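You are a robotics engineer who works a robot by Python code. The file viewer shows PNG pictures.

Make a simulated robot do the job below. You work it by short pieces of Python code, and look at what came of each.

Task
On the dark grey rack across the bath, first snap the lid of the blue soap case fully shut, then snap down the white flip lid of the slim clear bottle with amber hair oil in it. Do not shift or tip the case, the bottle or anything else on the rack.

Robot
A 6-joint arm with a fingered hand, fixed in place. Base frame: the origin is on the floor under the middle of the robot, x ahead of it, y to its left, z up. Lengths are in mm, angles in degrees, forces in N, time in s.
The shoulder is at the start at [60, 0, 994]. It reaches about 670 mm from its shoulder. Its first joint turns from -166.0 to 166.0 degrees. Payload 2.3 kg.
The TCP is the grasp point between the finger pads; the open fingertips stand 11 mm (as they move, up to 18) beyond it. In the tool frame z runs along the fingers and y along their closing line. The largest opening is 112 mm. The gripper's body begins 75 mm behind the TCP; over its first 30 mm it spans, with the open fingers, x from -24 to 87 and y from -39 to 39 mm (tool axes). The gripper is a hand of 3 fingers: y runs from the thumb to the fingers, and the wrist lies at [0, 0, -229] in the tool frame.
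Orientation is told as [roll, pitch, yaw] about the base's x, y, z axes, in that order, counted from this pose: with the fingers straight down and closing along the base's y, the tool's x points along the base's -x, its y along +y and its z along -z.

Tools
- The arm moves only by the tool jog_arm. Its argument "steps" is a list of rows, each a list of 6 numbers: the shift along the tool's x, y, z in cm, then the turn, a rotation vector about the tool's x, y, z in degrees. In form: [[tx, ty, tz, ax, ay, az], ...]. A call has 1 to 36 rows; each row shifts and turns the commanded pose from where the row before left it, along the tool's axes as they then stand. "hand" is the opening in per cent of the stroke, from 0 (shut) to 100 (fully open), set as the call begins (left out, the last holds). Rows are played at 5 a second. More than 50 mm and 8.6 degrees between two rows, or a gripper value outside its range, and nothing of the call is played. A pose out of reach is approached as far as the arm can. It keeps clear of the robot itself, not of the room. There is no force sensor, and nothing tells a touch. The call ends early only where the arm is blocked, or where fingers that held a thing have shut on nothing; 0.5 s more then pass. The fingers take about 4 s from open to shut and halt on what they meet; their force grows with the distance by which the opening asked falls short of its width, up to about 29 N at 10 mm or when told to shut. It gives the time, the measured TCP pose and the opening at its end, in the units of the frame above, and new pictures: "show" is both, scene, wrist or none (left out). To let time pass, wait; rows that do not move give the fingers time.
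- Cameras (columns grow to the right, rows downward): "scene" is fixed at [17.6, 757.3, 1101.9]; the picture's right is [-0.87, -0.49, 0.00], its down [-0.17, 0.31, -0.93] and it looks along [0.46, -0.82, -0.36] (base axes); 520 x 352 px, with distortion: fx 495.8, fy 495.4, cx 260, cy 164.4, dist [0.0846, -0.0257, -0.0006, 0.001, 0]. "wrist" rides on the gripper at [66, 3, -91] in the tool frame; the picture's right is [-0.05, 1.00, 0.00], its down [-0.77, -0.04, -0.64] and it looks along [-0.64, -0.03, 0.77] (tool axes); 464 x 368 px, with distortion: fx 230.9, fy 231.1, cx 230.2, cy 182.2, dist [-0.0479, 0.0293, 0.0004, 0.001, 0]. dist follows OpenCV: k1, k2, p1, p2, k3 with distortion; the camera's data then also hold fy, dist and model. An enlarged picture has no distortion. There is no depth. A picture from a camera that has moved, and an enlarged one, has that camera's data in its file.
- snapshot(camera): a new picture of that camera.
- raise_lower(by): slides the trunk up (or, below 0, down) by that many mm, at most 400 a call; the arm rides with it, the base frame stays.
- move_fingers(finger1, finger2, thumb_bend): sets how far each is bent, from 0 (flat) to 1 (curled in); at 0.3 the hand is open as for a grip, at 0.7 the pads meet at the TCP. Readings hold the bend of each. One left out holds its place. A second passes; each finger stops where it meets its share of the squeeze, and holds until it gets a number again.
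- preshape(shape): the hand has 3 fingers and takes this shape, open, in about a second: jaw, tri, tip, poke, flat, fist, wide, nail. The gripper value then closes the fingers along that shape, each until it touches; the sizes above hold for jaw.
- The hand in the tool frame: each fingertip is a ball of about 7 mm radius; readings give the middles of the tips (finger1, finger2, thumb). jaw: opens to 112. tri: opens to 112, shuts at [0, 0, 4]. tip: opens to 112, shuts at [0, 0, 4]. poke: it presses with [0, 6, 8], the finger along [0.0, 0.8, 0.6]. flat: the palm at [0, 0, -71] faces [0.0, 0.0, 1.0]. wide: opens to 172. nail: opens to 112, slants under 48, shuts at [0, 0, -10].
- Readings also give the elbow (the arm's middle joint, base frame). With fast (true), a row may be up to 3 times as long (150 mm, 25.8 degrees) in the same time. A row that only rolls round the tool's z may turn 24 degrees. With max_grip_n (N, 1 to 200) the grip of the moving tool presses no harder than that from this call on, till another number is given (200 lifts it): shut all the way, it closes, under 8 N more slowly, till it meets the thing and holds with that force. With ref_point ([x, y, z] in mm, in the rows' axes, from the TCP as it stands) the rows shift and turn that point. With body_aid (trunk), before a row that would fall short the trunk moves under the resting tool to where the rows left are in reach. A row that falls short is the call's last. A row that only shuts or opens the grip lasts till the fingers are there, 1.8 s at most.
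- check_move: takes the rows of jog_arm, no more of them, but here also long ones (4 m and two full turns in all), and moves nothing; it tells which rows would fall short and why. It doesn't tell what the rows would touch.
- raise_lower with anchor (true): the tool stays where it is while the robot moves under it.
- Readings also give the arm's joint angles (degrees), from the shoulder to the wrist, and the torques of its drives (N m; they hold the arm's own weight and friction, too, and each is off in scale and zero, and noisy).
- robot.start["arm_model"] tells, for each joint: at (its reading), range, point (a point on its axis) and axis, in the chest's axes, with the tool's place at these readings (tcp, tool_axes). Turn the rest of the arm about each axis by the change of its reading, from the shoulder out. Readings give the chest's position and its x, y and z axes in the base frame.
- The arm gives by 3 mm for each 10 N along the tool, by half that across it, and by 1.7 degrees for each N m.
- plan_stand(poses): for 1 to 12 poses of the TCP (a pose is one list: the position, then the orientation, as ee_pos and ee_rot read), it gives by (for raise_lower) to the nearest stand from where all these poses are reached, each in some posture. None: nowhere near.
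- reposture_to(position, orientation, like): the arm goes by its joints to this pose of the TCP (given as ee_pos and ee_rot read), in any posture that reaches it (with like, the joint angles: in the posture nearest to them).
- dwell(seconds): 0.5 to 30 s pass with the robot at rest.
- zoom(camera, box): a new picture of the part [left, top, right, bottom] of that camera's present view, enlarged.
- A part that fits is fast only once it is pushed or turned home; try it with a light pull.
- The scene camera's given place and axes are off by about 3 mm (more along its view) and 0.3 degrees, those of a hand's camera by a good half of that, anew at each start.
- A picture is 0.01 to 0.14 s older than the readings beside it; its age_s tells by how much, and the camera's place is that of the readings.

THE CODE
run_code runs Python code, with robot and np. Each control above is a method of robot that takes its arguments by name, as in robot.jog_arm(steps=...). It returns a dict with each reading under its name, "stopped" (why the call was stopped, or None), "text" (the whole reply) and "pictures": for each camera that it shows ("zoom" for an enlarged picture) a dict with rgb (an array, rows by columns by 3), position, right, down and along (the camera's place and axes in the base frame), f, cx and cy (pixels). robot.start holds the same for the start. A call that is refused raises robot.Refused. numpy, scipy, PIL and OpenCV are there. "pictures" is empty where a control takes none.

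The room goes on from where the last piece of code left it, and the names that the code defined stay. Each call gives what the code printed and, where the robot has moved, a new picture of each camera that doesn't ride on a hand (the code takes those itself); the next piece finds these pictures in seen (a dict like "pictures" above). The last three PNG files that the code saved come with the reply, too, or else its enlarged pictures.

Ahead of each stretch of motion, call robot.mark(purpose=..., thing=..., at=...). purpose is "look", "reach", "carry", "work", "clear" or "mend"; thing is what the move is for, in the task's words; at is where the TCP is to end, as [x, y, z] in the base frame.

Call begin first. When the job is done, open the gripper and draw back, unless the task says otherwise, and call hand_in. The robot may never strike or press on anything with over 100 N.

Request:
begin()

```text
The code runs in /workdir/runs/start0.
time_s: 0.0
ee_pos: [297.4, -32.6, 963.9]
ee_rot: [-0.1, 0.0, 0.0]
gripper_width: 112.0
shape: jaw
bend: [0.3, 0.3, 0.3]
fingertips: [[9.7, 60.9, 5.6], [-9.9, 61.6, 4.9], [-0.4, -63.5, 4.1]]
joint angles: [7.9, -0.2, 0.0, 106.7, -25.6, 87.4, -123.4]
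joint torques: [-0.27, -3.25, 0.14, -2.7, 0.0, 0.02, 0.02]
elbow: [88.1, -4.9, 1222.9]
trunk travel left (down, up): [-349.0, 241.0]
chest position: [-0.1, 0.3, 994.5]
chest axes: [[1.0, 0.0, 0.0007], [0.0, 1.0, -0.0011], [-0.0007, 0.0011, 1.0]]
at 0 s; pictures: scene
```

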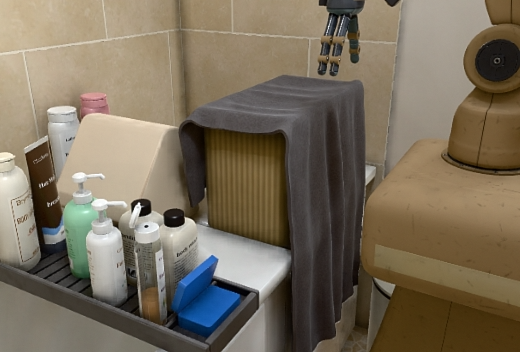

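```python
import cv2
from PIL import Image
print(robot.start.keys())
for k,v in robot.start.items():
    if k!='pictures': print(k,v)
p=robot.start['pictures']['scene']
print({k:v for k,v in p.items() if k!='rgb'})
w=robot.snapshot(camera='wrist')
pw=w['pictures']['wrist']
print({k:v for k,v in pw.items() if k!='rgb'})
Image.fromarray(pw['rgb']).resize((928,736),Image.LANCZOS).save('w0.png')
z=robot.zoom(camera='scene',box=[100,180,280,352])
pz=z['pictures']['zoom']
print({k:v for k,v in pz.items() if k!='rgb'},pz['rgb'].shape)
Image.fromarray(pz['rgb']).save('z0.png')
Image.fromarray(p['rgb']).resize((1040,704),Image.LANCZOS).save('s0.png')
```

```text
dict_keys(['stopped', 'text', 'time_s', 'ee_pos', 'ee_rot', 'gripper_width', 'shape', 'bend', 'fingertips', 'joint angles', 'joint torques', 'elbow', 'trunk travel left (down, up)', 'chest position', 'chest axes', 'pictures', 'arm_model'])
stopped None
text time_s: 0.0
ee_pos: [297.4, -32.6, 963.9]
ee_rot: [-0.1, 0.0, 0.0]
gripper_width: 112.0
shape: jaw
bend: [0.3, 0.3, 0.3]
fingertips: [[9.7, 60.9, 5.6], [-9.9, 61.6, 4.9], [-0.4, -63.5, 4.1]]
joint angles: [7.9, -0.2, 0.0, 106.7, -25.6, 87.4, -123.4]
joint torques: [-0.27, -3.25, 0.14, -2.7, 0.0, 0.02, 0.02]
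elbow: [88.1, -4.9, 1222.9]
trunk travel left (down, up): [-349.0, 241.0]
chest position: [-0.1, 0.3, 994.5]
chest axes: [[1.0, 0.0, 0.0007], [0.0, 1.0, -0.0011], [-0.0007, 0.0011, 1.0]]
time_s 0.0
ee_pos [297.4, -32.6, 963.9]
ee_rot [-0.1, 0.0, 0.0]
gripper_width 112.0
shape jaw
bend [0.3, 0.3, 0.3]
fingertips [[9.7, 60.9, 5.6], [-9.9, 61.6, 4.9], [-0.4, -63.5, 4.1]]
joint angles [7.9, -0.2, 0.0, 106.7, -25.6, 87.4, -123.4]
joint torques [-0.27, -3.25, 0.14, -2.7, 0.0, 0.02, 0.02]
elbow [88.1, -4.9, 1222.9]
trunk travel left (down, up) [-349.0, 241.0]
chest position [-0.1, 0.3, 994.5]
chest axes [[1.0, 0.0, 0.0007], [0.0, 1.0, -0.0011], [-0.0007, 0.0011, 1.0]]
arm_model {'at': [7.89, -0.16, 0.0, 106.65, -25.56, 87.42, -123.44], 'range': [[-164.0, 164.0], [-84.0, 118.0], [0.0, 0.0], [2.0, 147.0], [-164.0, 164.0], [-164.0, 164.0], [-172.0, 172.0]], 'point': [[60.6, -0.9, -141.2], [60.7, -1.1, 0.1], [60.6, -1.1, 68.7], [90.0, -5.3, 228.9], [162.6, -15.4, 238.4], [299.0, -34.3, 197.5], [298.9, -34.2, 127.5]], 'axis': [[-0.0007, 0.0011, -1.0], [0.1372, 0.9905, 0.001], [0.0, 0.0, 0.0], [0.1372, 0.9905, 0.001], [0.9496, -0.1313, -0.2847], [0.4768, 0.7231, -0.4998], [-0.0007, 0.0011, -1.0]], 'slides': [False, False, False, False, False, False, False], 'tcp': [298.8, -34.0, -31.2], 'tool_axes': [[-1.0, 0.0, 0.0007], [0.0, 1.0, 0.0011], [-0.0007, 0.0011, -1.0]]}
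{'position': array([  17.6,  757.3, 1101.9]), 'right': array([-0.8731, -0.4875,  0.    ]), 'down': array([-0.1745,  0.3125, -0.9337]), 'along': array([ 0.4552, -0.8153, -0.3579]), 'f': 495.8, 'cx': 260.0, 'cy': 164.4, 'fy': 495.4, 'dist': array([ 0.0846, -0.0257, -0.0006,  0.001 ,  0.    ]), 'model': 'radial', 'age_s': 0.118}
{'position': array([ 231.4,  -29. , 1053.4]), 'right': array([ 0.0464,  0.9989, -0.0023]), 'down': array([ 0.7709, -0.0343,  0.636 ]), 'along': array([ 0.6352, -0.0313, -0.7717]), 'f': 230.9, 'cx': 230.2, 'cy': 182.2, 'fy': 231.1, 'dist': array([-0.0479,  0.0293,  0.0004,  0.001 ,  0.    ]), 'model': 'radial', 'age_s': 0.028}
{'position': array([  17.6,  757.3, 1101.9]), 'right': array([-0.8731, -0.4875,  0.    ]), 'down': array([-0.1745,  0.3125, -0.9337]), 'along': array([ 0.4552, -0.8153, -0.3579]), 'f': 1028.6, 'cx': 403.9, 'cy': -32.3, 'age_s': 0.118} (353, 520, 3)
at 0 s; pictures: w0.png, z0.png, s0.png
```

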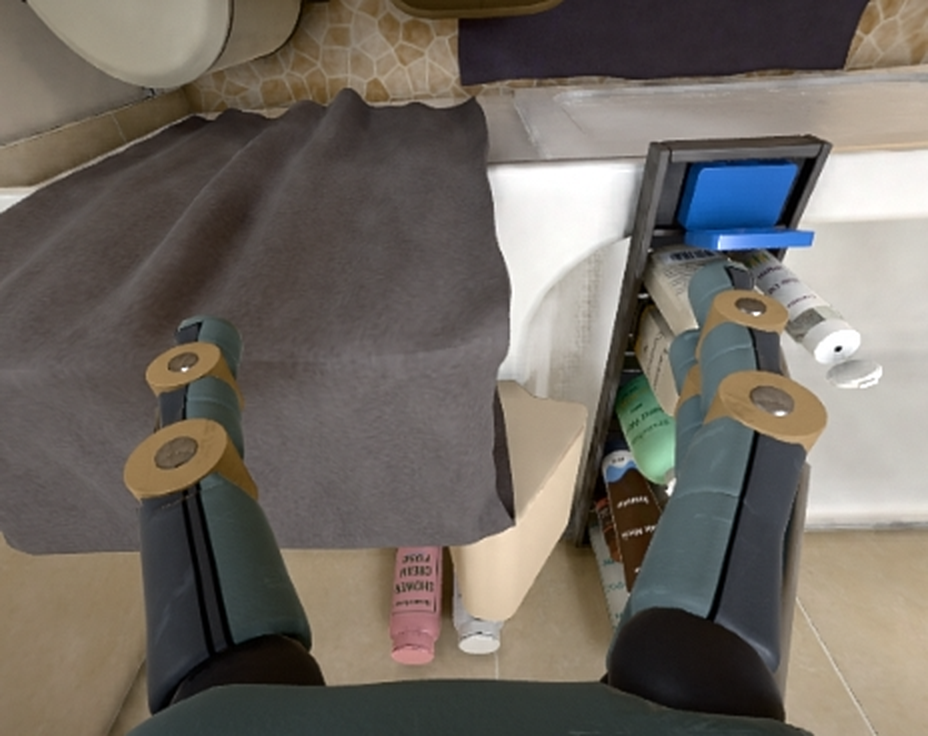

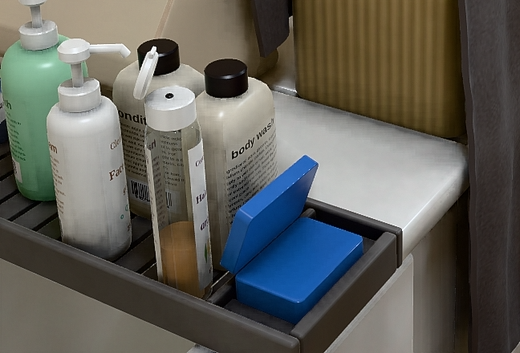

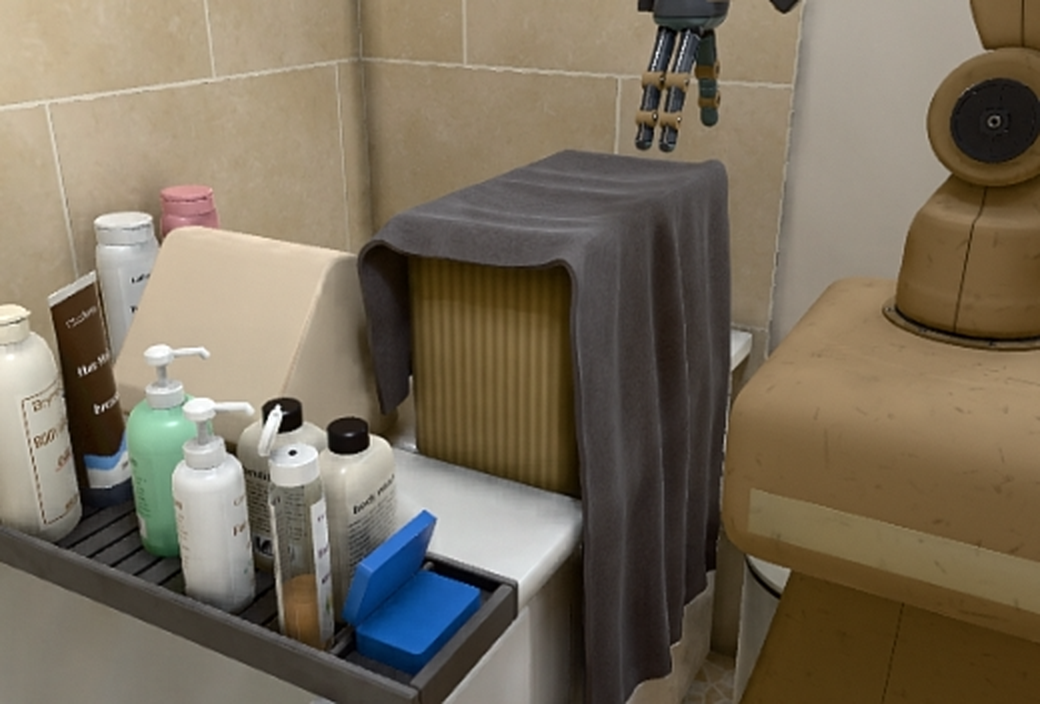

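```python
def zm(cam,box,name,scale=2):
    z=robot.zoom(camera=cam,box=box)['pictures']['zoom']
    im=Image.fromarray(z['rgb']); im=im.resize((im.width*scale,im.height*scale),Image.LANCZOS); im.save(name+'.png')
    z=dict(z); z['scale']=scale
    print(name,z['rgb'].shape,z['f'],z['cx'],z['cy'])
    return z
zs_case=zm('scene',[160,245,270,345],'a1')
zw_case=zm('wrist',[320,60,425,140],'a2')
zs_bot=zm('scene',[115,195,180,255],'a3')
```

```text
a1 (353, 520, 3) 1773.7 420.2 -287.3
a2 (374, 464, 3) 994.5 -389.7 546.2
a3 (353, 520, 3) 2923.2 919.5 -179.7
at 0 s; pictures: a1.png, a2.png, a3.png
```

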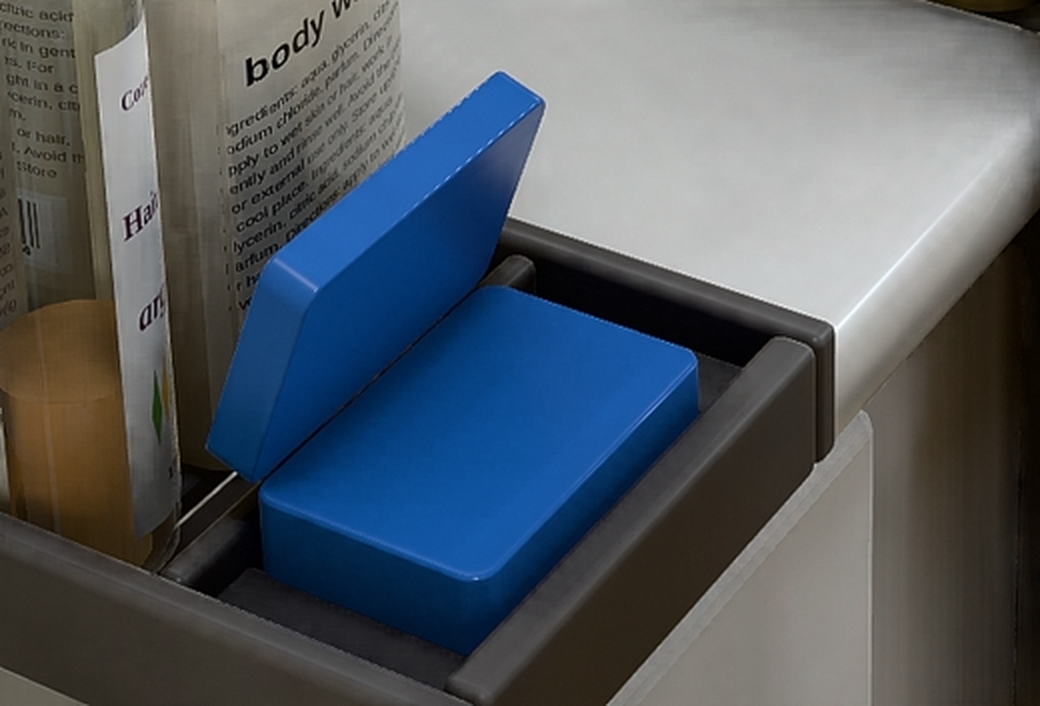

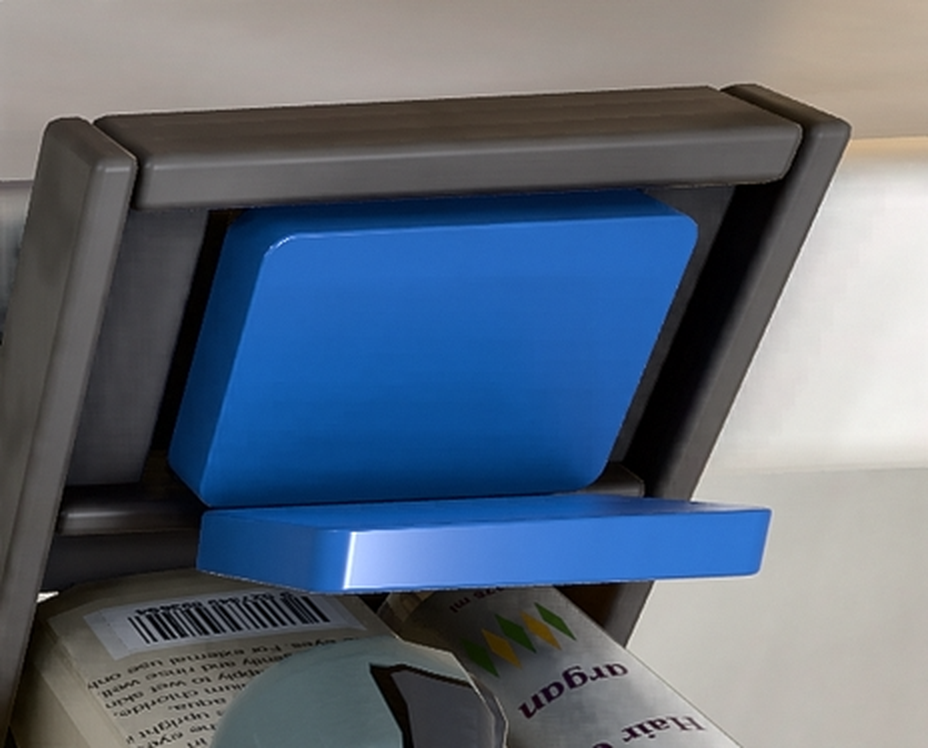

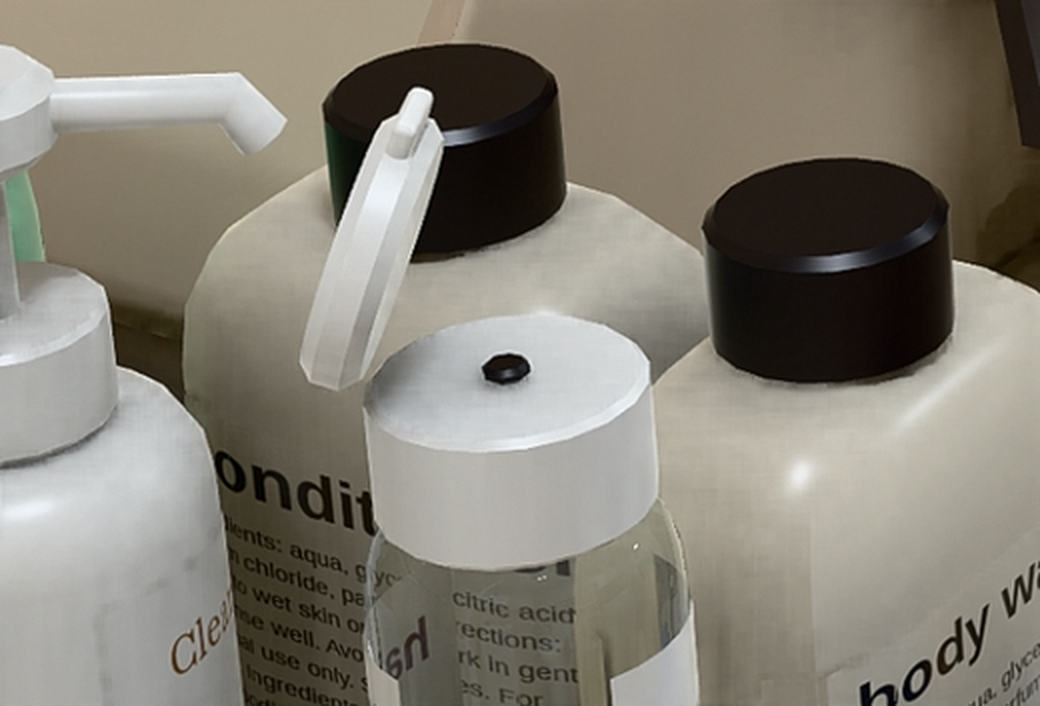

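```python
zw_bot=zm('wrist',[390,145,455,205],'b1')
zw_all=zm('wrist',[290,50,464,280],'b2')
zs_all=zm('scene',[50,160,270,352],'b3')
def ray(z,u,v):
    s=z.get('scale',1)
    u=(u+0.5)/s-0.5; v=(v+0.5)/s-0.5
    if 'dist' in z:
        K=np.array([[z['f'],0,z['cx']],[0,z['fy'],z['cy']],[0,0,1]])
        x,y=cv2.undistortPoints(np.array([[[u,v]]],float),K,np.array(z['dist']))[0,0]
    else:
        x=(u-z['cx'])/z['f']; y=(v-z['cy'])/z['f']
    d=np.array(z['along'])+x*np.array(z['right'])+y*np.array(z['down'])
    return np.array(z['position'],float),d/np.linalg.norm(d)
def tri(*obs):
    A=np.zeros((3,3));b=np.zeros(3);rs=[ray(*o) for o in obs]
    for p,d in rs:
        M=np.eye(3)-np.outer(d,d);A+=M;b+=M@p
    X=np.linalg.solve(A,b)
    return X.round(1),[round(float(np.linalg.norm(np.cross(X-p,d))),1) for p,d in rs]
def proj(z,X):
    X=np.atleast_2d(X).astype(float)-np.array(z['position'])
    a=X@np.array(z['along']);x=X@np.array(z['right'])/a;y=X@np.array(z['down'])/a
    if 'dist' in z:
        k1,k2,p1,p2,k3=z['dist'];r2=x*x+y*y;q=1+k1*r2+k2*r2*r2
        x,y=x*q+2*p1*x*y+p2*(r2+2*x*x),y*q+p1*(r2+2*y*y)+2*p2*x*y
    s=z.get('scale',1)
    return np.stack([(x*z['f']+z['cx']+.5)*s-.5,(y*z.get('fy',z['f'])+z['cy']+.5)*s-.5],1)
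def onz(z,u,v,h):
    p,d=ray(z,u,v);return (p+d*(h-p[2])/d[2]).round(1)
print('base front -y',tri((zs_case,695,356),(zw_case,272,241)))
print('base front +y',tri((zs_case,478,579),(zw_case,694,220)))
print('base back -y',tri((zs_case,492,286),(zw_case,207,502)))
print('base back +y',tri((zs_case,261,493),(zw_case,595,485)))
print('lid tip inner -y',tri((zs_case,545,103),(zw_case,335,531)))
print('lid tip inner +y',tri((zs_case,315,291),(zw_case,769,509)))
print('lid tip outer -y',tri((zs_case,499,71),(zw_case,328,592)))
print('lid tip outer +y',tri((zs_case,270,260),(zw_case,762,571)))
```

```text
b1 (374, 464, 3) 1414.6 -964.5 232.1
b2 (374, 464, 3) 368.9 81.5 215.0
b3 (353, 520, 3) 920.7 443.2 8.2
base front -y (array([371.7, 185.2, 617.9]), [3.0, 3.0])
base front +y (array([371.4, 271.9, 617.7]), [2.8, 2.8])
base back -y (array([427.5, 186.1, 618.7]), [2.0, 2.0])
base back +y (array([427.5, 272.7, 618.8]), [2.1, 2.1])
lid tip inner -y (array([410.5, 186.6, 673.3]), [2.0, 2.0])
lid tip inner +y (array([410. , 271.3, 674.1]), [2.7, 2.7])
lid tip outer -y (array([422.1, 186.9, 677.9]), [2.6, 2.6])
lid tip outer +y (array([420.9, 272.1, 678.6]), [2.4, 2.4])
at 0 s; pictures: b1.png, b2.png, b3.png
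```

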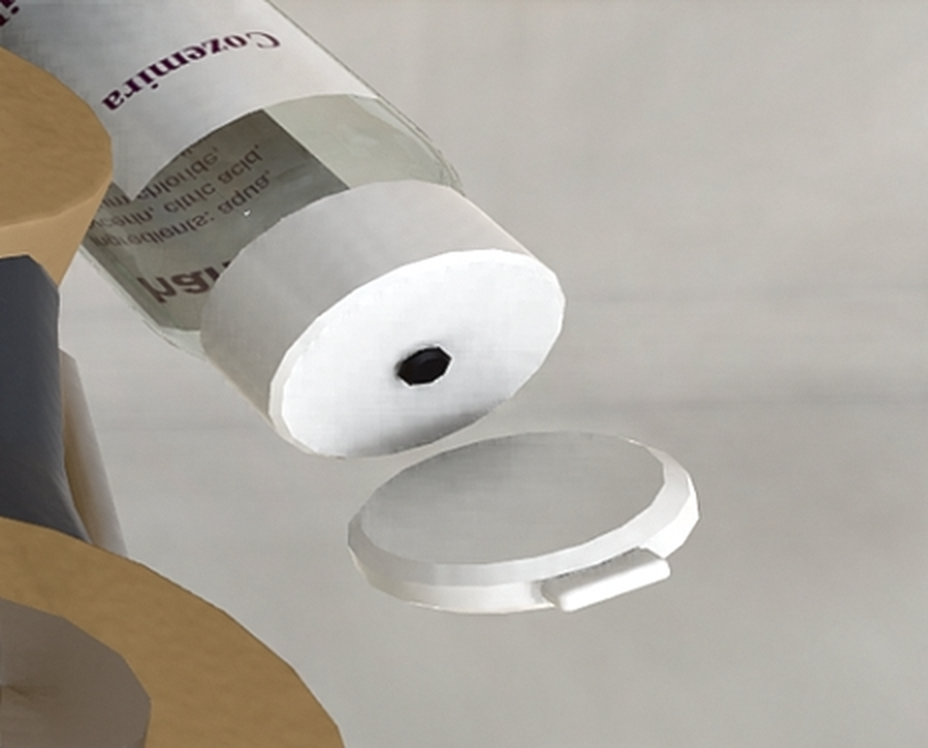

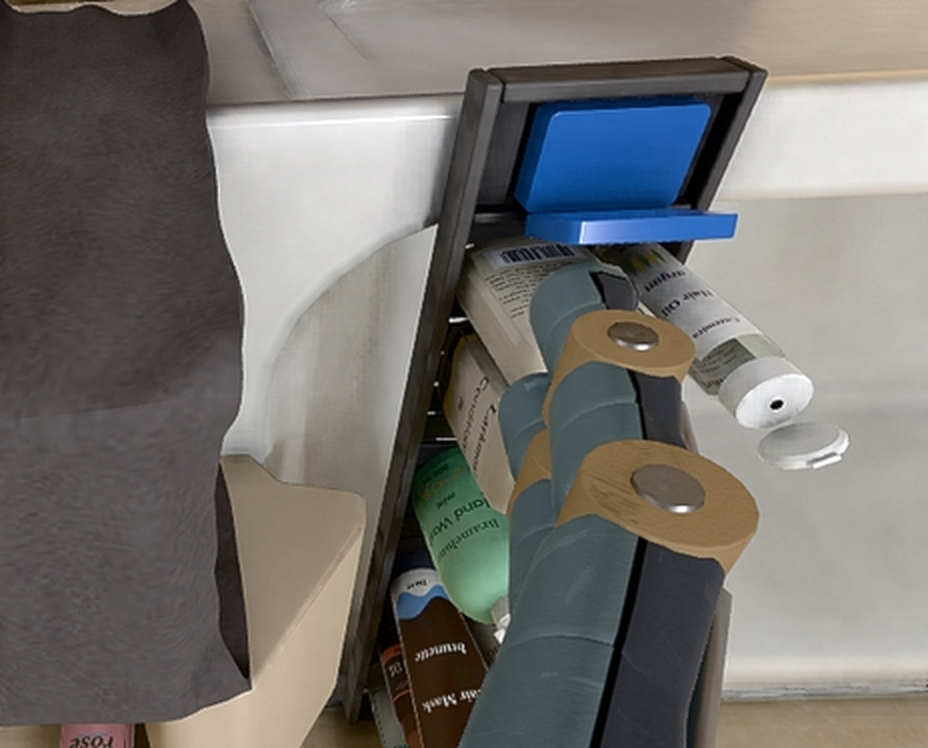

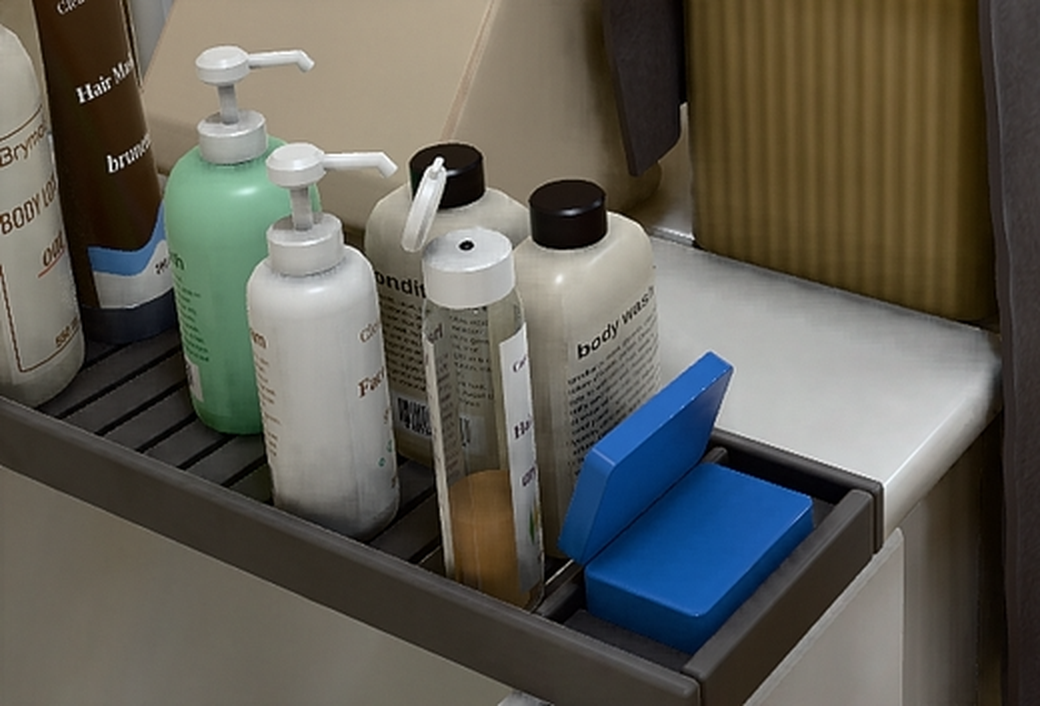

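```python
print('orifice',tri((zs_bot,506,366),(zw_bot,424,367)))
print('tab +y',tri((zs_bot,400,140),(zw_bot,667,568)))
print('tab -y',tri((zs_bot,422,91),(zw_bot,563,603)))
O=tri((zs_bot,506,366),(zw_bot,424,367))[0]
for uv in [(364,395),(652,368),(480,450),(540,316)]:
    print(onz(zs_bot,*uv,O[2]-1.5))
for uv in [(272,410),(565,300),(340,458),(490,250)]:
    print(onz(zw_bot,*uv,O[2]-1.5))
# rack
print('rack corner -y',tri((zs_case,826,326),(zw_case,100,160)))
print('case bottom',onz(zs_case,264,570,598),onz(zs_case,264,570,594))
print('bottle bottom front',onz(zs_all,530,605,596))
print('face bottle bottom',onz(zs_all,340,540,596),onz(zs_all,272,500,596),onz(zs_all,400,500,596))
for h in [720,730,740,750,760,770,780,790]:
    print(h,'bodywash cap',onz(zs_bot,827,207,h),'cond cap',onz(zs_bot,441,88,h),'pump',onz(zs_all,295,155,h),'nozzle',onz(zs_all,392,165,h))
h1=zm('scene',[290,0,400,90],'c1')
h2=zm('wrist',[290,100,400,200],'c2')
```

```text
orifice (array([476.6, 272.7, 755.5]), [2.3, 2.3])
tab +y (array([481.3, 282.8, 790.2]), [1.7, 1.7])
tab -y (array([486.7, 272.5, 790.9]), [2.2, 2.2])
[492.6 283.1 754. ]
[465.9 260.1 754. ]
[470.5 286.8 754. ]
[487.6 256.1 754. ]
[481.5 255.4 754. ]
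[464.5 285.3 754. ]
[490.4 268.3 754. ]
[455.9 271.6 754. ]
rack corner -y (array([357.2, 149.3, 608.6]), [3.7, 3.7])
case bottom [431.2 271.6 598. ] [434.5 267.7 594. ]
bottle bottom front [456.1 278.5 596. ]
face bottle bottom [557.4 285.  596. ] [605.8 278.5 596. ] [554.9 250.1 596. ]
720 bodywash cap [519.8 160.4 720. ] cond cap [596.5 157.  720. ] pump [662.6 190.5 720. ] nozzle [613.7 175.9 720. ]
730 bodywash cap [506.7 176.  730. ] cond cap [581.3 172.7 730. ] pump [645.7 205.3 730. ] nozzle [598.1 191.2 730. ]
740 bodywash cap [493.5 191.7 740. ] cond cap [566.2 188.4 740. ] pump [628.8 220.1 740. ] nozzle [582.5 206.4 740. ]
750 bodywash cap [480.4 207.3 750. ] cond cap [551.  204.1 750. ] pump [612. 235. 750.] nozzle [566.8 221.6 750. ]
760 bodywash cap [467.2 222.9 760. ] cond cap [535.9 219.8 760. ] pump [595.1 249.8 760. ] nozzle [551.2 236.8 760. ]
770 bodywash cap [454.1 238.6 770. ] cond cap [520.7 235.6 770. ] pump [578.2 264.7 770. ] nozzle [535.6 252.1 770. ]
780 bodywash cap [440.9 254.2 780. ] cond cap [505.6 251.3 780. ] pump [561.3 279.5 780. ] nozzle [520.  267.3 780. ]
790 bodywash cap [427.8 269.8 790. ] cond cap [490.4 267.  790. ] pump [544.4 294.4 790. ] nozzle [504.4 282.5 790. ]
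c1 (353, 520, 3) 1963.7 -73.6 645.2
c2 (374, 464, 3) 848.3 -195.4 307.4
at 0 s; pictures: c1.png, c2.png
```

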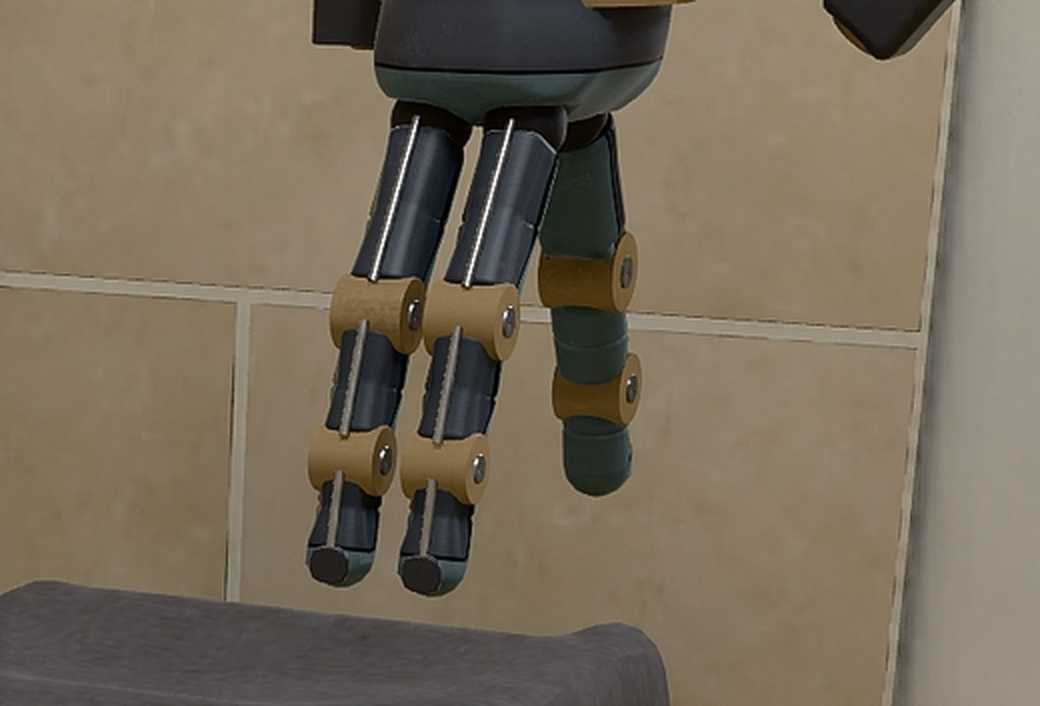

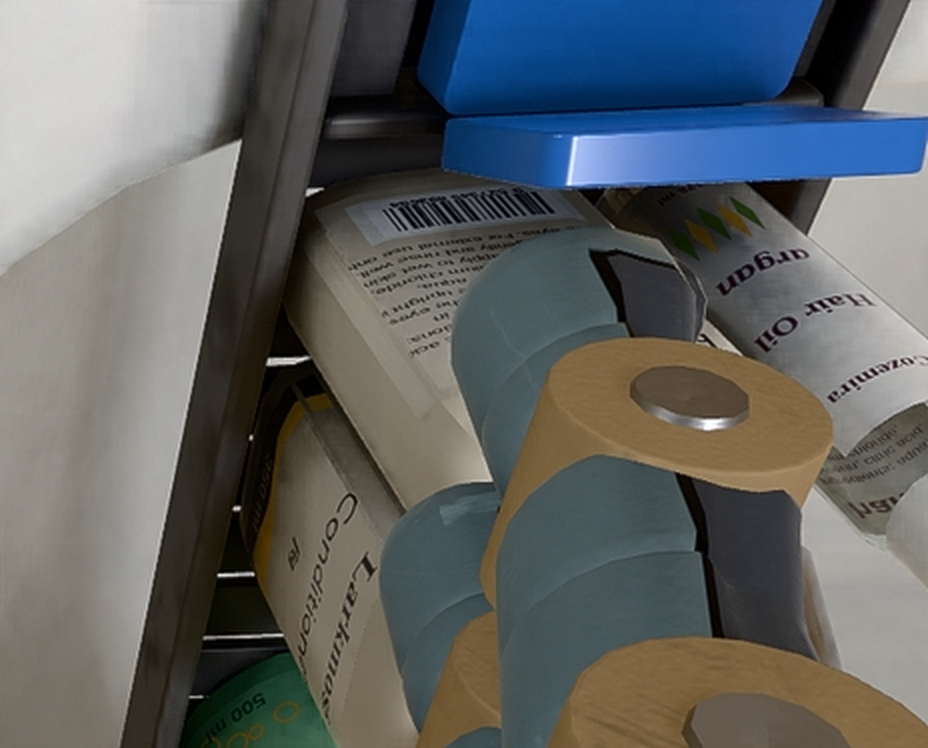

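```python
from scipy.spatial.transform import Rotation as Rot, Slerp
from scipy.optimize import least_squares
R0=np.diag([-1.,1,-1])
def Rof(rpy): return Rot.from_euler('xyz',rpy,degrees=True).as_matrix()@R0
def rpyof(R): return Rot.from_matrix(R@R0).as_euler('xyz',degrees=True)
def Rtilt(yaw,tilt,az):
    # fingers lean by tilt toward azimuth az
    a=np.radians(az); ax=np.array([np.sin(a),-np.cos(a),0])
    return Rot.from_rotvec(ax*np.radians(tilt)).as_matrix()@Rof([0,0,yaw])
am=robot.start['arm_model']
def fk(q,ch=994.5,allp=False):
    R=np.eye(3);t=np.zeros(3);pts=[]
    for i in range(7):
        ax=np.array(am['axis'][i]);p=np.array(am['point'][i])
        pts.append(R@p+t+[0,0,ch])
        if np.linalg.norm(ax)<.5: continue
        Ri=Rot.from_rotvec(ax/np.linalg.norm(ax)*np.radians(q[i]-am['at'][i])).as_matrix()
        t=R@(p-Ri@p)+t;R=R@Ri
    P=R@np.array(am['tcp'])+t+[0,0,ch];RR=R@np.array(am['tool_axes']).T
    return (P,RR,pts) if allp else (P,RR)
def ik(P,R,q0,ch=994.5):
    def f(q):
        p,r=fk(q,ch);return np.r_[p-P,Rot.from_matrix(r@R.T).as_rotvec()*200,(q-q0)*1e-3]
    s=least_squares(f,q0);return s.x,np.linalg.norm(s.fun[:6])
def track(P0,Ra,P1,Rb,q,ch=994.5,n=12):
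    sl=Slerp([0,1],Rot.from_matrix([Ra,Rb]))
    for s in np.linspace(0,1,n)[1:]:
        q,e=ik(np.array(P0)*(1-s)+np.array(P1)*s,sl(s).as_matrix(),q,ch)
    return q,e
q0=np.array(robot.start['joint angles']);P0=np.array(robot.start['ee_pos']);Rs=Rof(robot.start['ee_rot'])
print(Rtilt(0,25,33)[:,2])
for yaw in [-90,0,90]:
    for tilt in [10,20,30]:
        Ra=Rtilt(yaw,tilt,0)
        q,e=track(P0,Rs,[431,229,680],Ra,q0)
        q1,e1=track([431,229,680],Ra,[382,229,640],Ra,q)
        Rb=Rtilt(yaw+27,28,27)
        q2,e2=track([382,229,640],Ra,[495,282,795],Rb,q1)
        print(yaw,tilt,q.round(),round(e,1),q1.round(),round(e1,1),q2.round(),round(e2,1))
s0=dict(robot.start['pictures']['scene']);s0['scale']=2
w0=dict(pw);w0['scale']=2
print('towel corner',tri((s0,575,250),(w0,505,350)),tri((s0,385,235),(w0,512,530)))
```

```text
[ 0.3544375   0.2301744  -0.90630779]
-90 10 [-35.  74.   0.  59. -21.  45.  30.] 0.0 [-39.  74.   0.  75. -23.  28.  46.] 0.0 [-35.  61.   0.  60. -16.  37.   3.] 0.0
-90 20 [-38.  69.  -0.  75. -40.  27.  60.] 0.0 [-43.  72.  -0.  86. -66.  18.  98.] 0.0 [-35.  61.  -0.  60. -16.  37.   3.] 0.0
-90 30 [-42.  68.  -0.  86. -87.  23. 112.] 0.0 [ -48.   72.   -0.   93. -113.   26.  144.] 0.0 [-35.  61.  -0.  60. -16.  37.   3.] 0.0
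0 10 [-35.  74.  -0.  59. -21.  45. -60.] 0.0 [-39.  74.  -0.  75. -23.  28. -44.] 0.0 [-35.  61.   0.  59. -16.  37. -87.] 0.0
0 20 [-38.  69.  -0.  75. -40.  27. -30.] 0.0 [-43.  72.  -0.  86. -66.  18.   8.] 0.0 [-35.  61.  -0.  59. -16.  37. -87.] 0.0
0 30 [-42.  68.   0.  86. -87.  23.  22.] 0.0 [ -48.   72.    0.   93. -113.   26.   54.] 0.0 [-35.  61.   0.  59. -16.  37. -87.] 0.0
90 10 [ -35.   74.   -0.   59.  -21.   45. -150.] 0.0 [ -39.   74.    0.   75.  -23.   28. -134.] 0.0 [ -35.   61.   -0.   59.  -16.   37. -177.] 0.0
90 20 [ -38.   69.    0.   75.  -40.   27. -120.] 0.0 [-43.  72.   0.  86. -66.  18. -82.] 0.0 [ -35.   61.    0.   59.  -16.   37. -177.] 0.0
90 30 [-42.  68.   0.  86. -87.  23. -68.] 0.0 [ -48.   72.    0.   93. -113.   26.  -36.] 0.0 [ -35.   61.    0.   59.  -16.   37. -177.] 0.0
towel corner (array([390.5, -12. , 850. ]), [1.0, 1.0]) (array([594. ,  -2.3, 838.9]), [0.3, 0.3])
at 0 s; pictures: none, as the robot has not moved
```

```python
robot.mark(purpose='reach',thing='lid of the blue soap case',at=[425,229,720])
r=robot.preshape(shape='poke')
print(r['text'])
h1=zm('scene',[290,0,400,90],'c1')
w=robot.snapshot(camera='wrist')['pictures']['wrist']
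Image.fromarray(w['rgb']).resize((928,736),Image.LANCZOS).save('w1.png')
zw_all2=zm('wrist',[290,110,464,280],'b2')
```

```text
time_s: 1.6
ee_pos: [297.2, -32.4, 964.1]
ee_rot: [-0.1, -0.1, 0.0]
gripper_width: 0.0
shape: poke
bend: [0.73, 0.73, 1.0]
fingertips: [[9.8, 11.5, -15.9], [-10.9, 12.0, -15.4], [-0.5, 22.1, -12.2]]
joint angles: [7.8, -0.3, 0.0, 106.7, -25.6, 87.4, -123.3]
joint torques: [-0.16, -3.28, 0.09, -2.68, 0.03, 0.02, 0.01]
elbow: [88.1, -4.9, 1222.9]
trunk travel left (down, up): [-349.0, 241.0]
chest position: [-0.1, 0.3, 994.5]
chest axes: [[1.0, 0.0, 0.0007], [0.0, 1.0, -0.0011], [-0.0007, 0.0011, 1.0]]
c1 (353, 520, 3) 1963.7 -73.6 645.2
b2 (374, 464, 3) 499.7 -54.1 158.8
at 2 s; pictures: scene, c1.png, w1.png, b2.png
```

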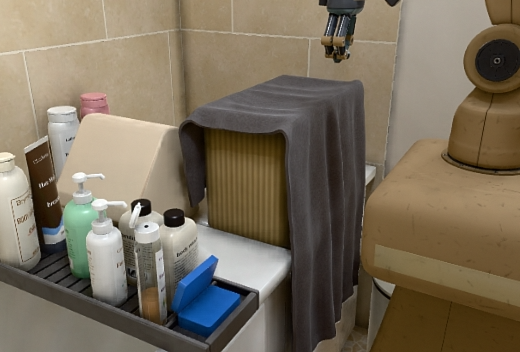

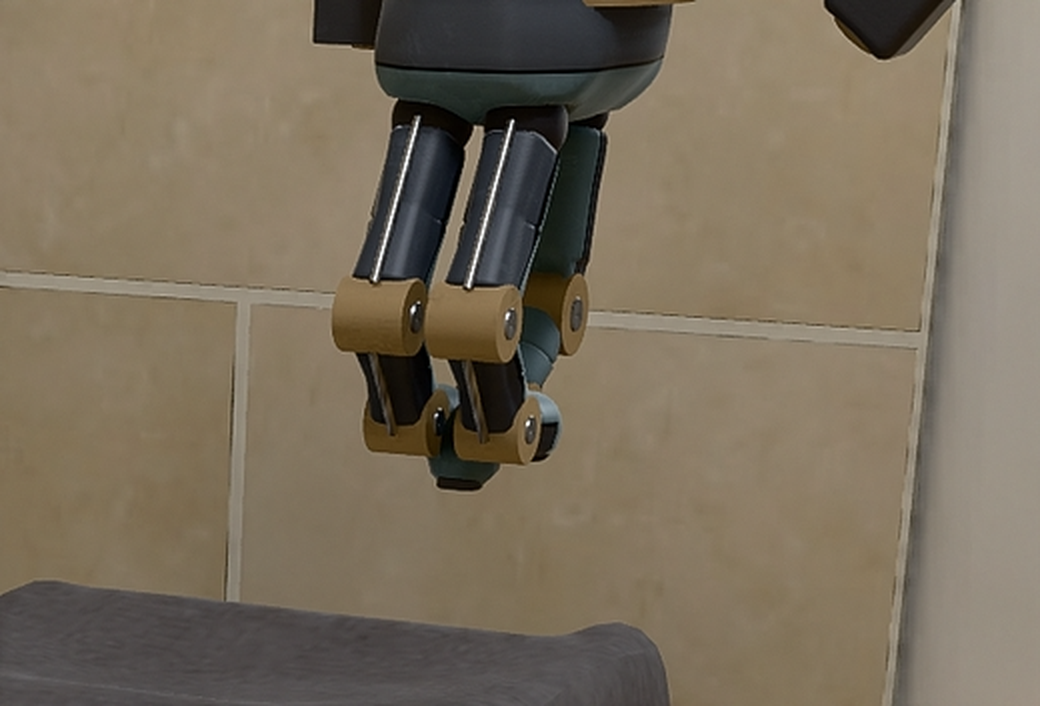

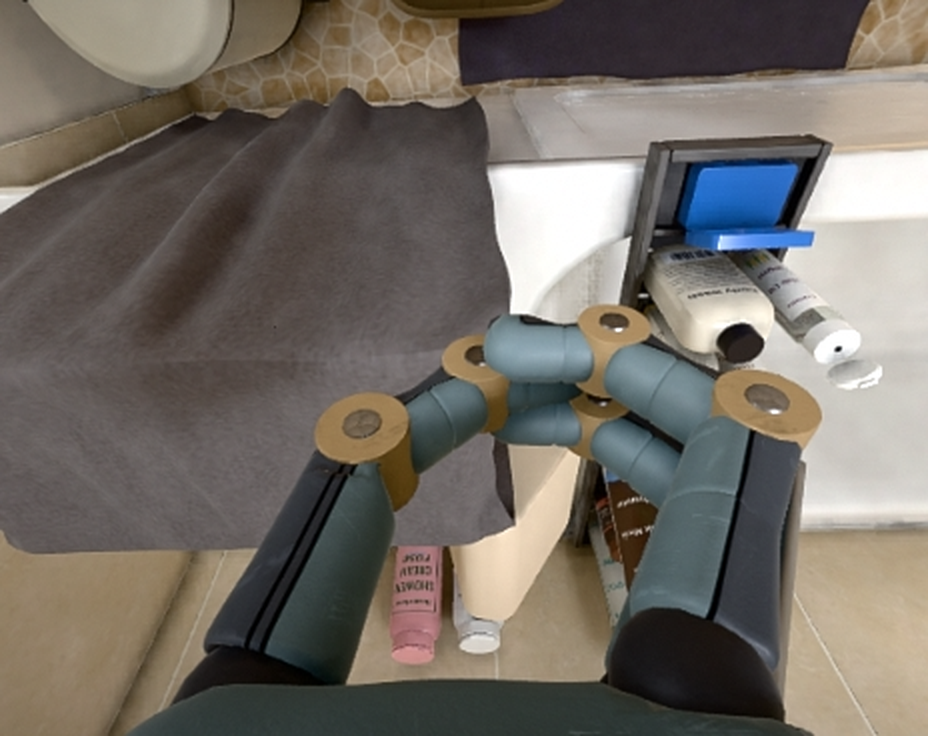

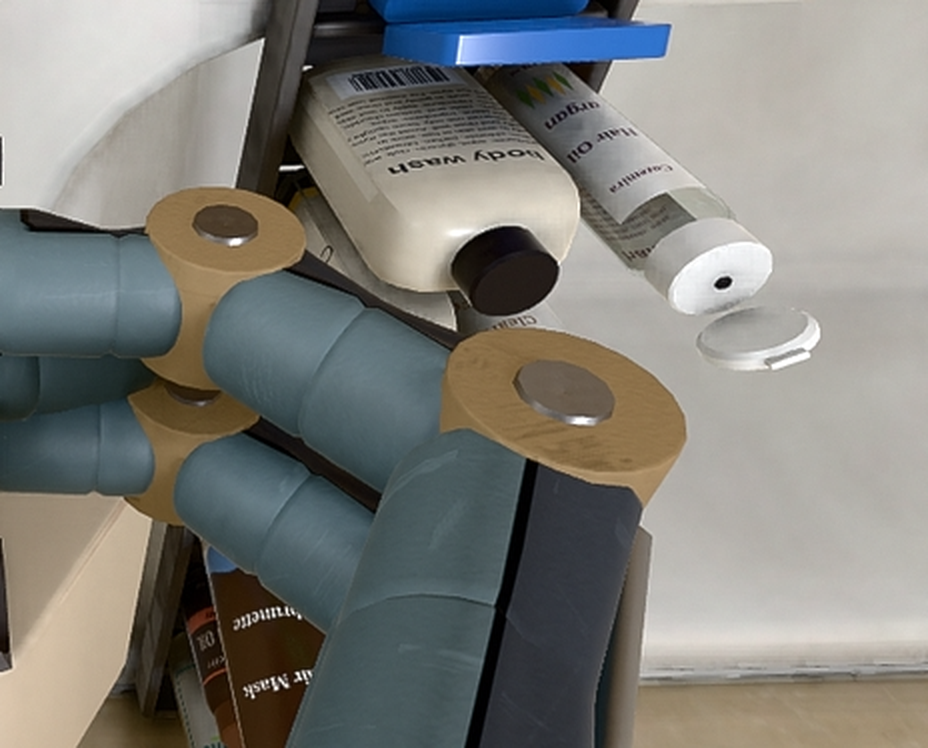

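```python
r=robot.snapshot(camera='wrist');print(r['text'])
hz=zm('wrist',[140,130,420,300],'c2')
h1=zm('scene',[315,20,365,70],'c1')
print('bodywash cap',tri((zs_bot,827,207),(zw_all2,512,282)))
```

```text
taken
c2 (374, 464, 3) 376.2 149.3 132.7
c1 (353, 520, 3) 3532.1 -305.6 1020.9
bodywash cap (array([482.3, 201.8, 744.6]), [3.3, 3.3])
at 2 s; pictures: c2.png, c1.png
```

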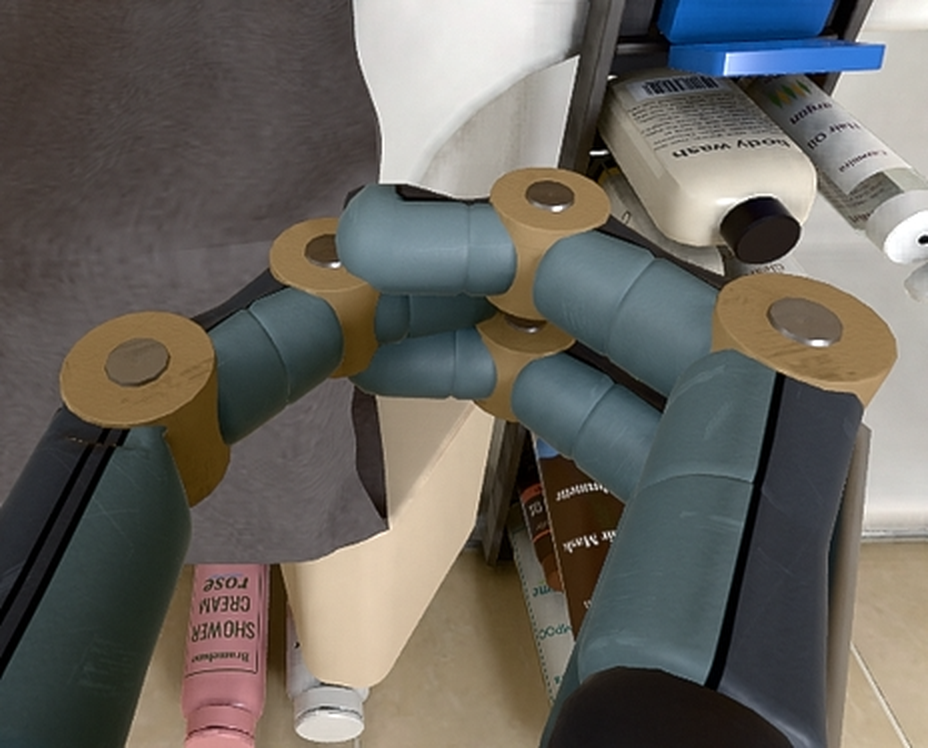

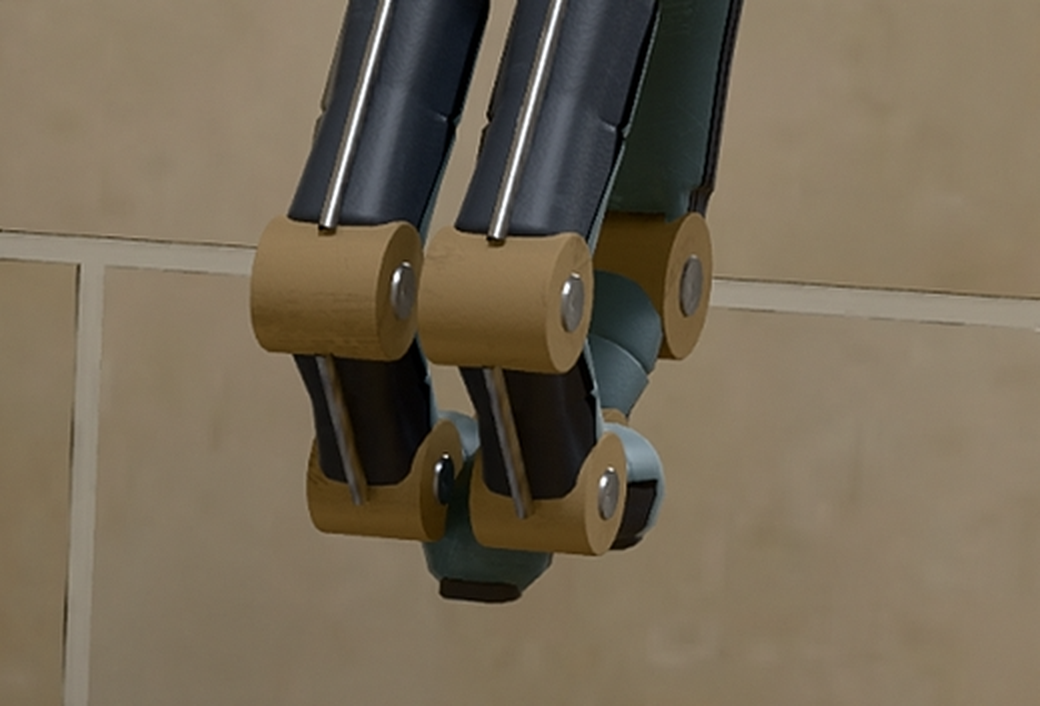

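```python
cmdP=np.array([297.3,-32.5,964.0]);cmdR=Rof([-0.1,-0.05,0])
def rows_for(poses,P=None,R=None):
    P=cmdP.copy() if P is None else P;R=cmdR.copy() if R is None else R;rows=[]
    for p,r in poses:
        rows.append([*(R.T@(np.array(p)-P)/10),*Rot.from_matrix(R.T@r).as_rotvec(degrees=True)]);P=np.array(p,float);R=r
    return [[float(x) for x in r] for r in rows]
def play(poses,**kw):
    global cmdP,cmdR,last
    last=robot.jog_arm(steps=rows_for(poses),**kw)
    cmdP=np.array(poses[-1][0],float);cmdR=poses[-1][1]
    print('stopped',last['stopped'],'cmd',cmdP.round(1),rpyof(cmdR).round(1))
    for k in ['time_s','ee_pos','ee_rot','gripper_width','bend','fingertips','joint angles','joint torques','chest position']: print(' ',k,last[k])
    return last
def bez(ctrl,R1,n):
    C=[cmdP.copy()]+[np.array(c,float) for c in ctrl];sl=Slerp([0,1],Rot.from_matrix([cmdR,R1]));out=[]
    for t in np.linspace(0,1,n+1)[1:]:
        s=min(1,t*t*(3-2*t));c=C
        while len(c)>1: c=[a*(1-s)+b*s for a,b in zip(c,c[1:])]
        out.append((c[0],sl(s).as_matrix()))
    return out
Rc=Rtilt(0,12,10)
ps=bez([[340,200,930],[412,229,765]],Rc,16)
print(robot.check_move(steps=rows_for(ps))['text'])
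robot.mark(purpose='reach',thing='lid of the blue soap case',at=[412,229,765])
r=play(ps,hand=100,show='wrist')
w2=dict(r['pictures']['wrist']);w2['scale']=2
Image.fromarray(w2['rgb']).resize((928,736),Image.LANCZOS).save('w2.png')
hs=zm('scene',[110,130,290,300],'c1')
```

```text
every row is in reach
fingertips at the last pose, as now bent (base frame): [[400.0, 240.0, 778.0], [419.0, 240.0, 782.0], [410.0, 251.0, 777.0]]
stopped None cmd [412. 229. 765.] [  2.1 -11.8  -0.2]
  time_s 5.9
  ee_pos [412.3, 230.0, 762.9]
  ee_rot [2.4, -11.6, -0.4]
  gripper_width 0.0
  bend [0.81, 0.81, 0.34]
  fingertips [[10.3, 9.0, -27.6], [-9.7, 9.2, -28.0], [0.4, 0.0, 3.9]]
  joint angles [-35.5, 52.8, 0.0, 79.7, -19.0, 42.8, -59.5]
  joint torques [0.01, -7.15, 0.04, -2.54, 0.0, -0.09, 0.02]
  chest position [-1.1, 2.7, 993.7]
c1 (353, 520, 3) 1034.3 384.0 71.6
at 6 s; pictures: scene, w2.png, c1.png
```

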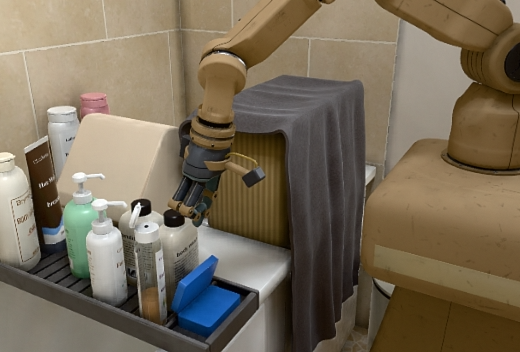

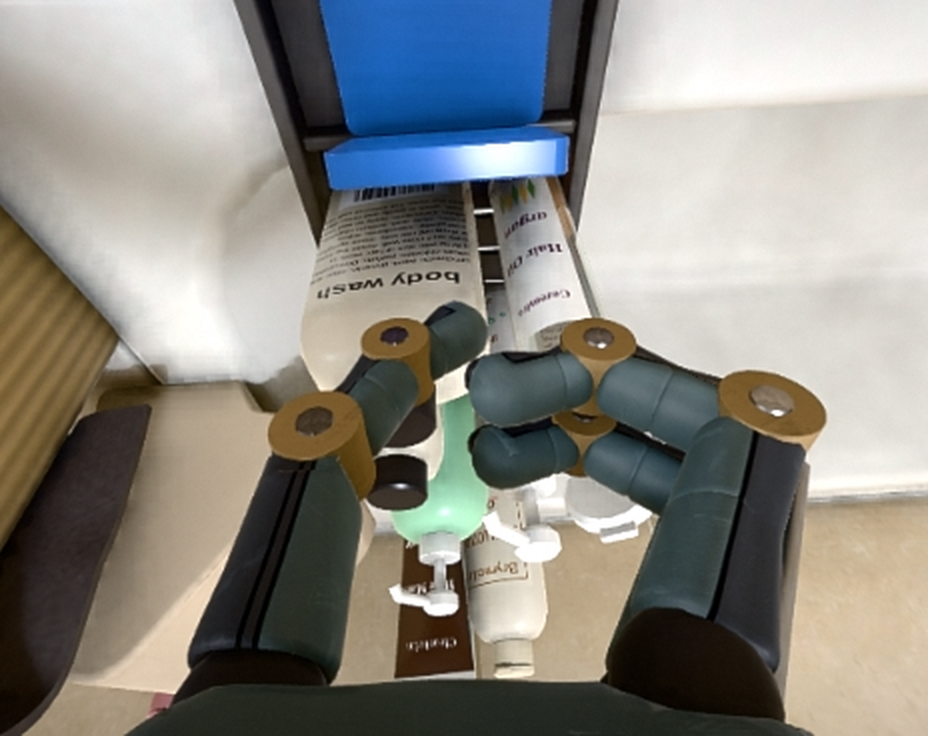

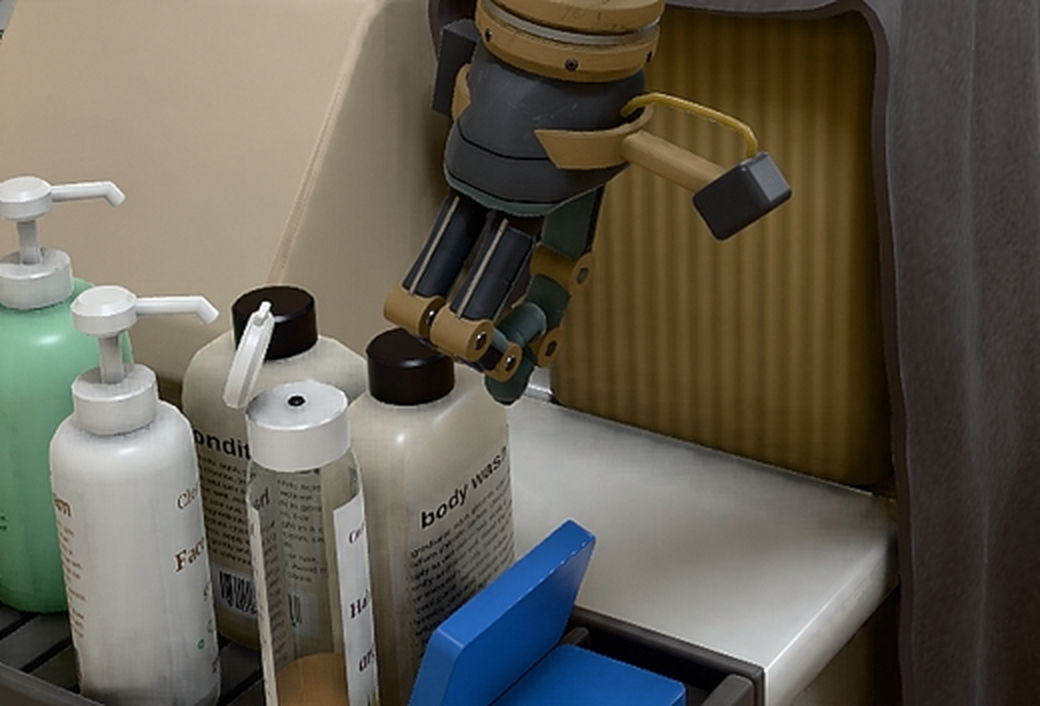

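```python
zw2=zm('wrist',[150,30,310,150],'d1')
zw2b=zm('wrist',[230,220,340,300],'d2')
zs2=zm('scene',[170,185,230,235],'d3')
```

```text
d1 (374, 464, 3) 657.3 233.0 453.4
d2 (374, 464, 3) 959.7 1.0 -140.0
d3 (353, 520, 3) 3501.9 682.9 -145.3
at 6 s; pictures: d1.png, d2.png, d3.png
```

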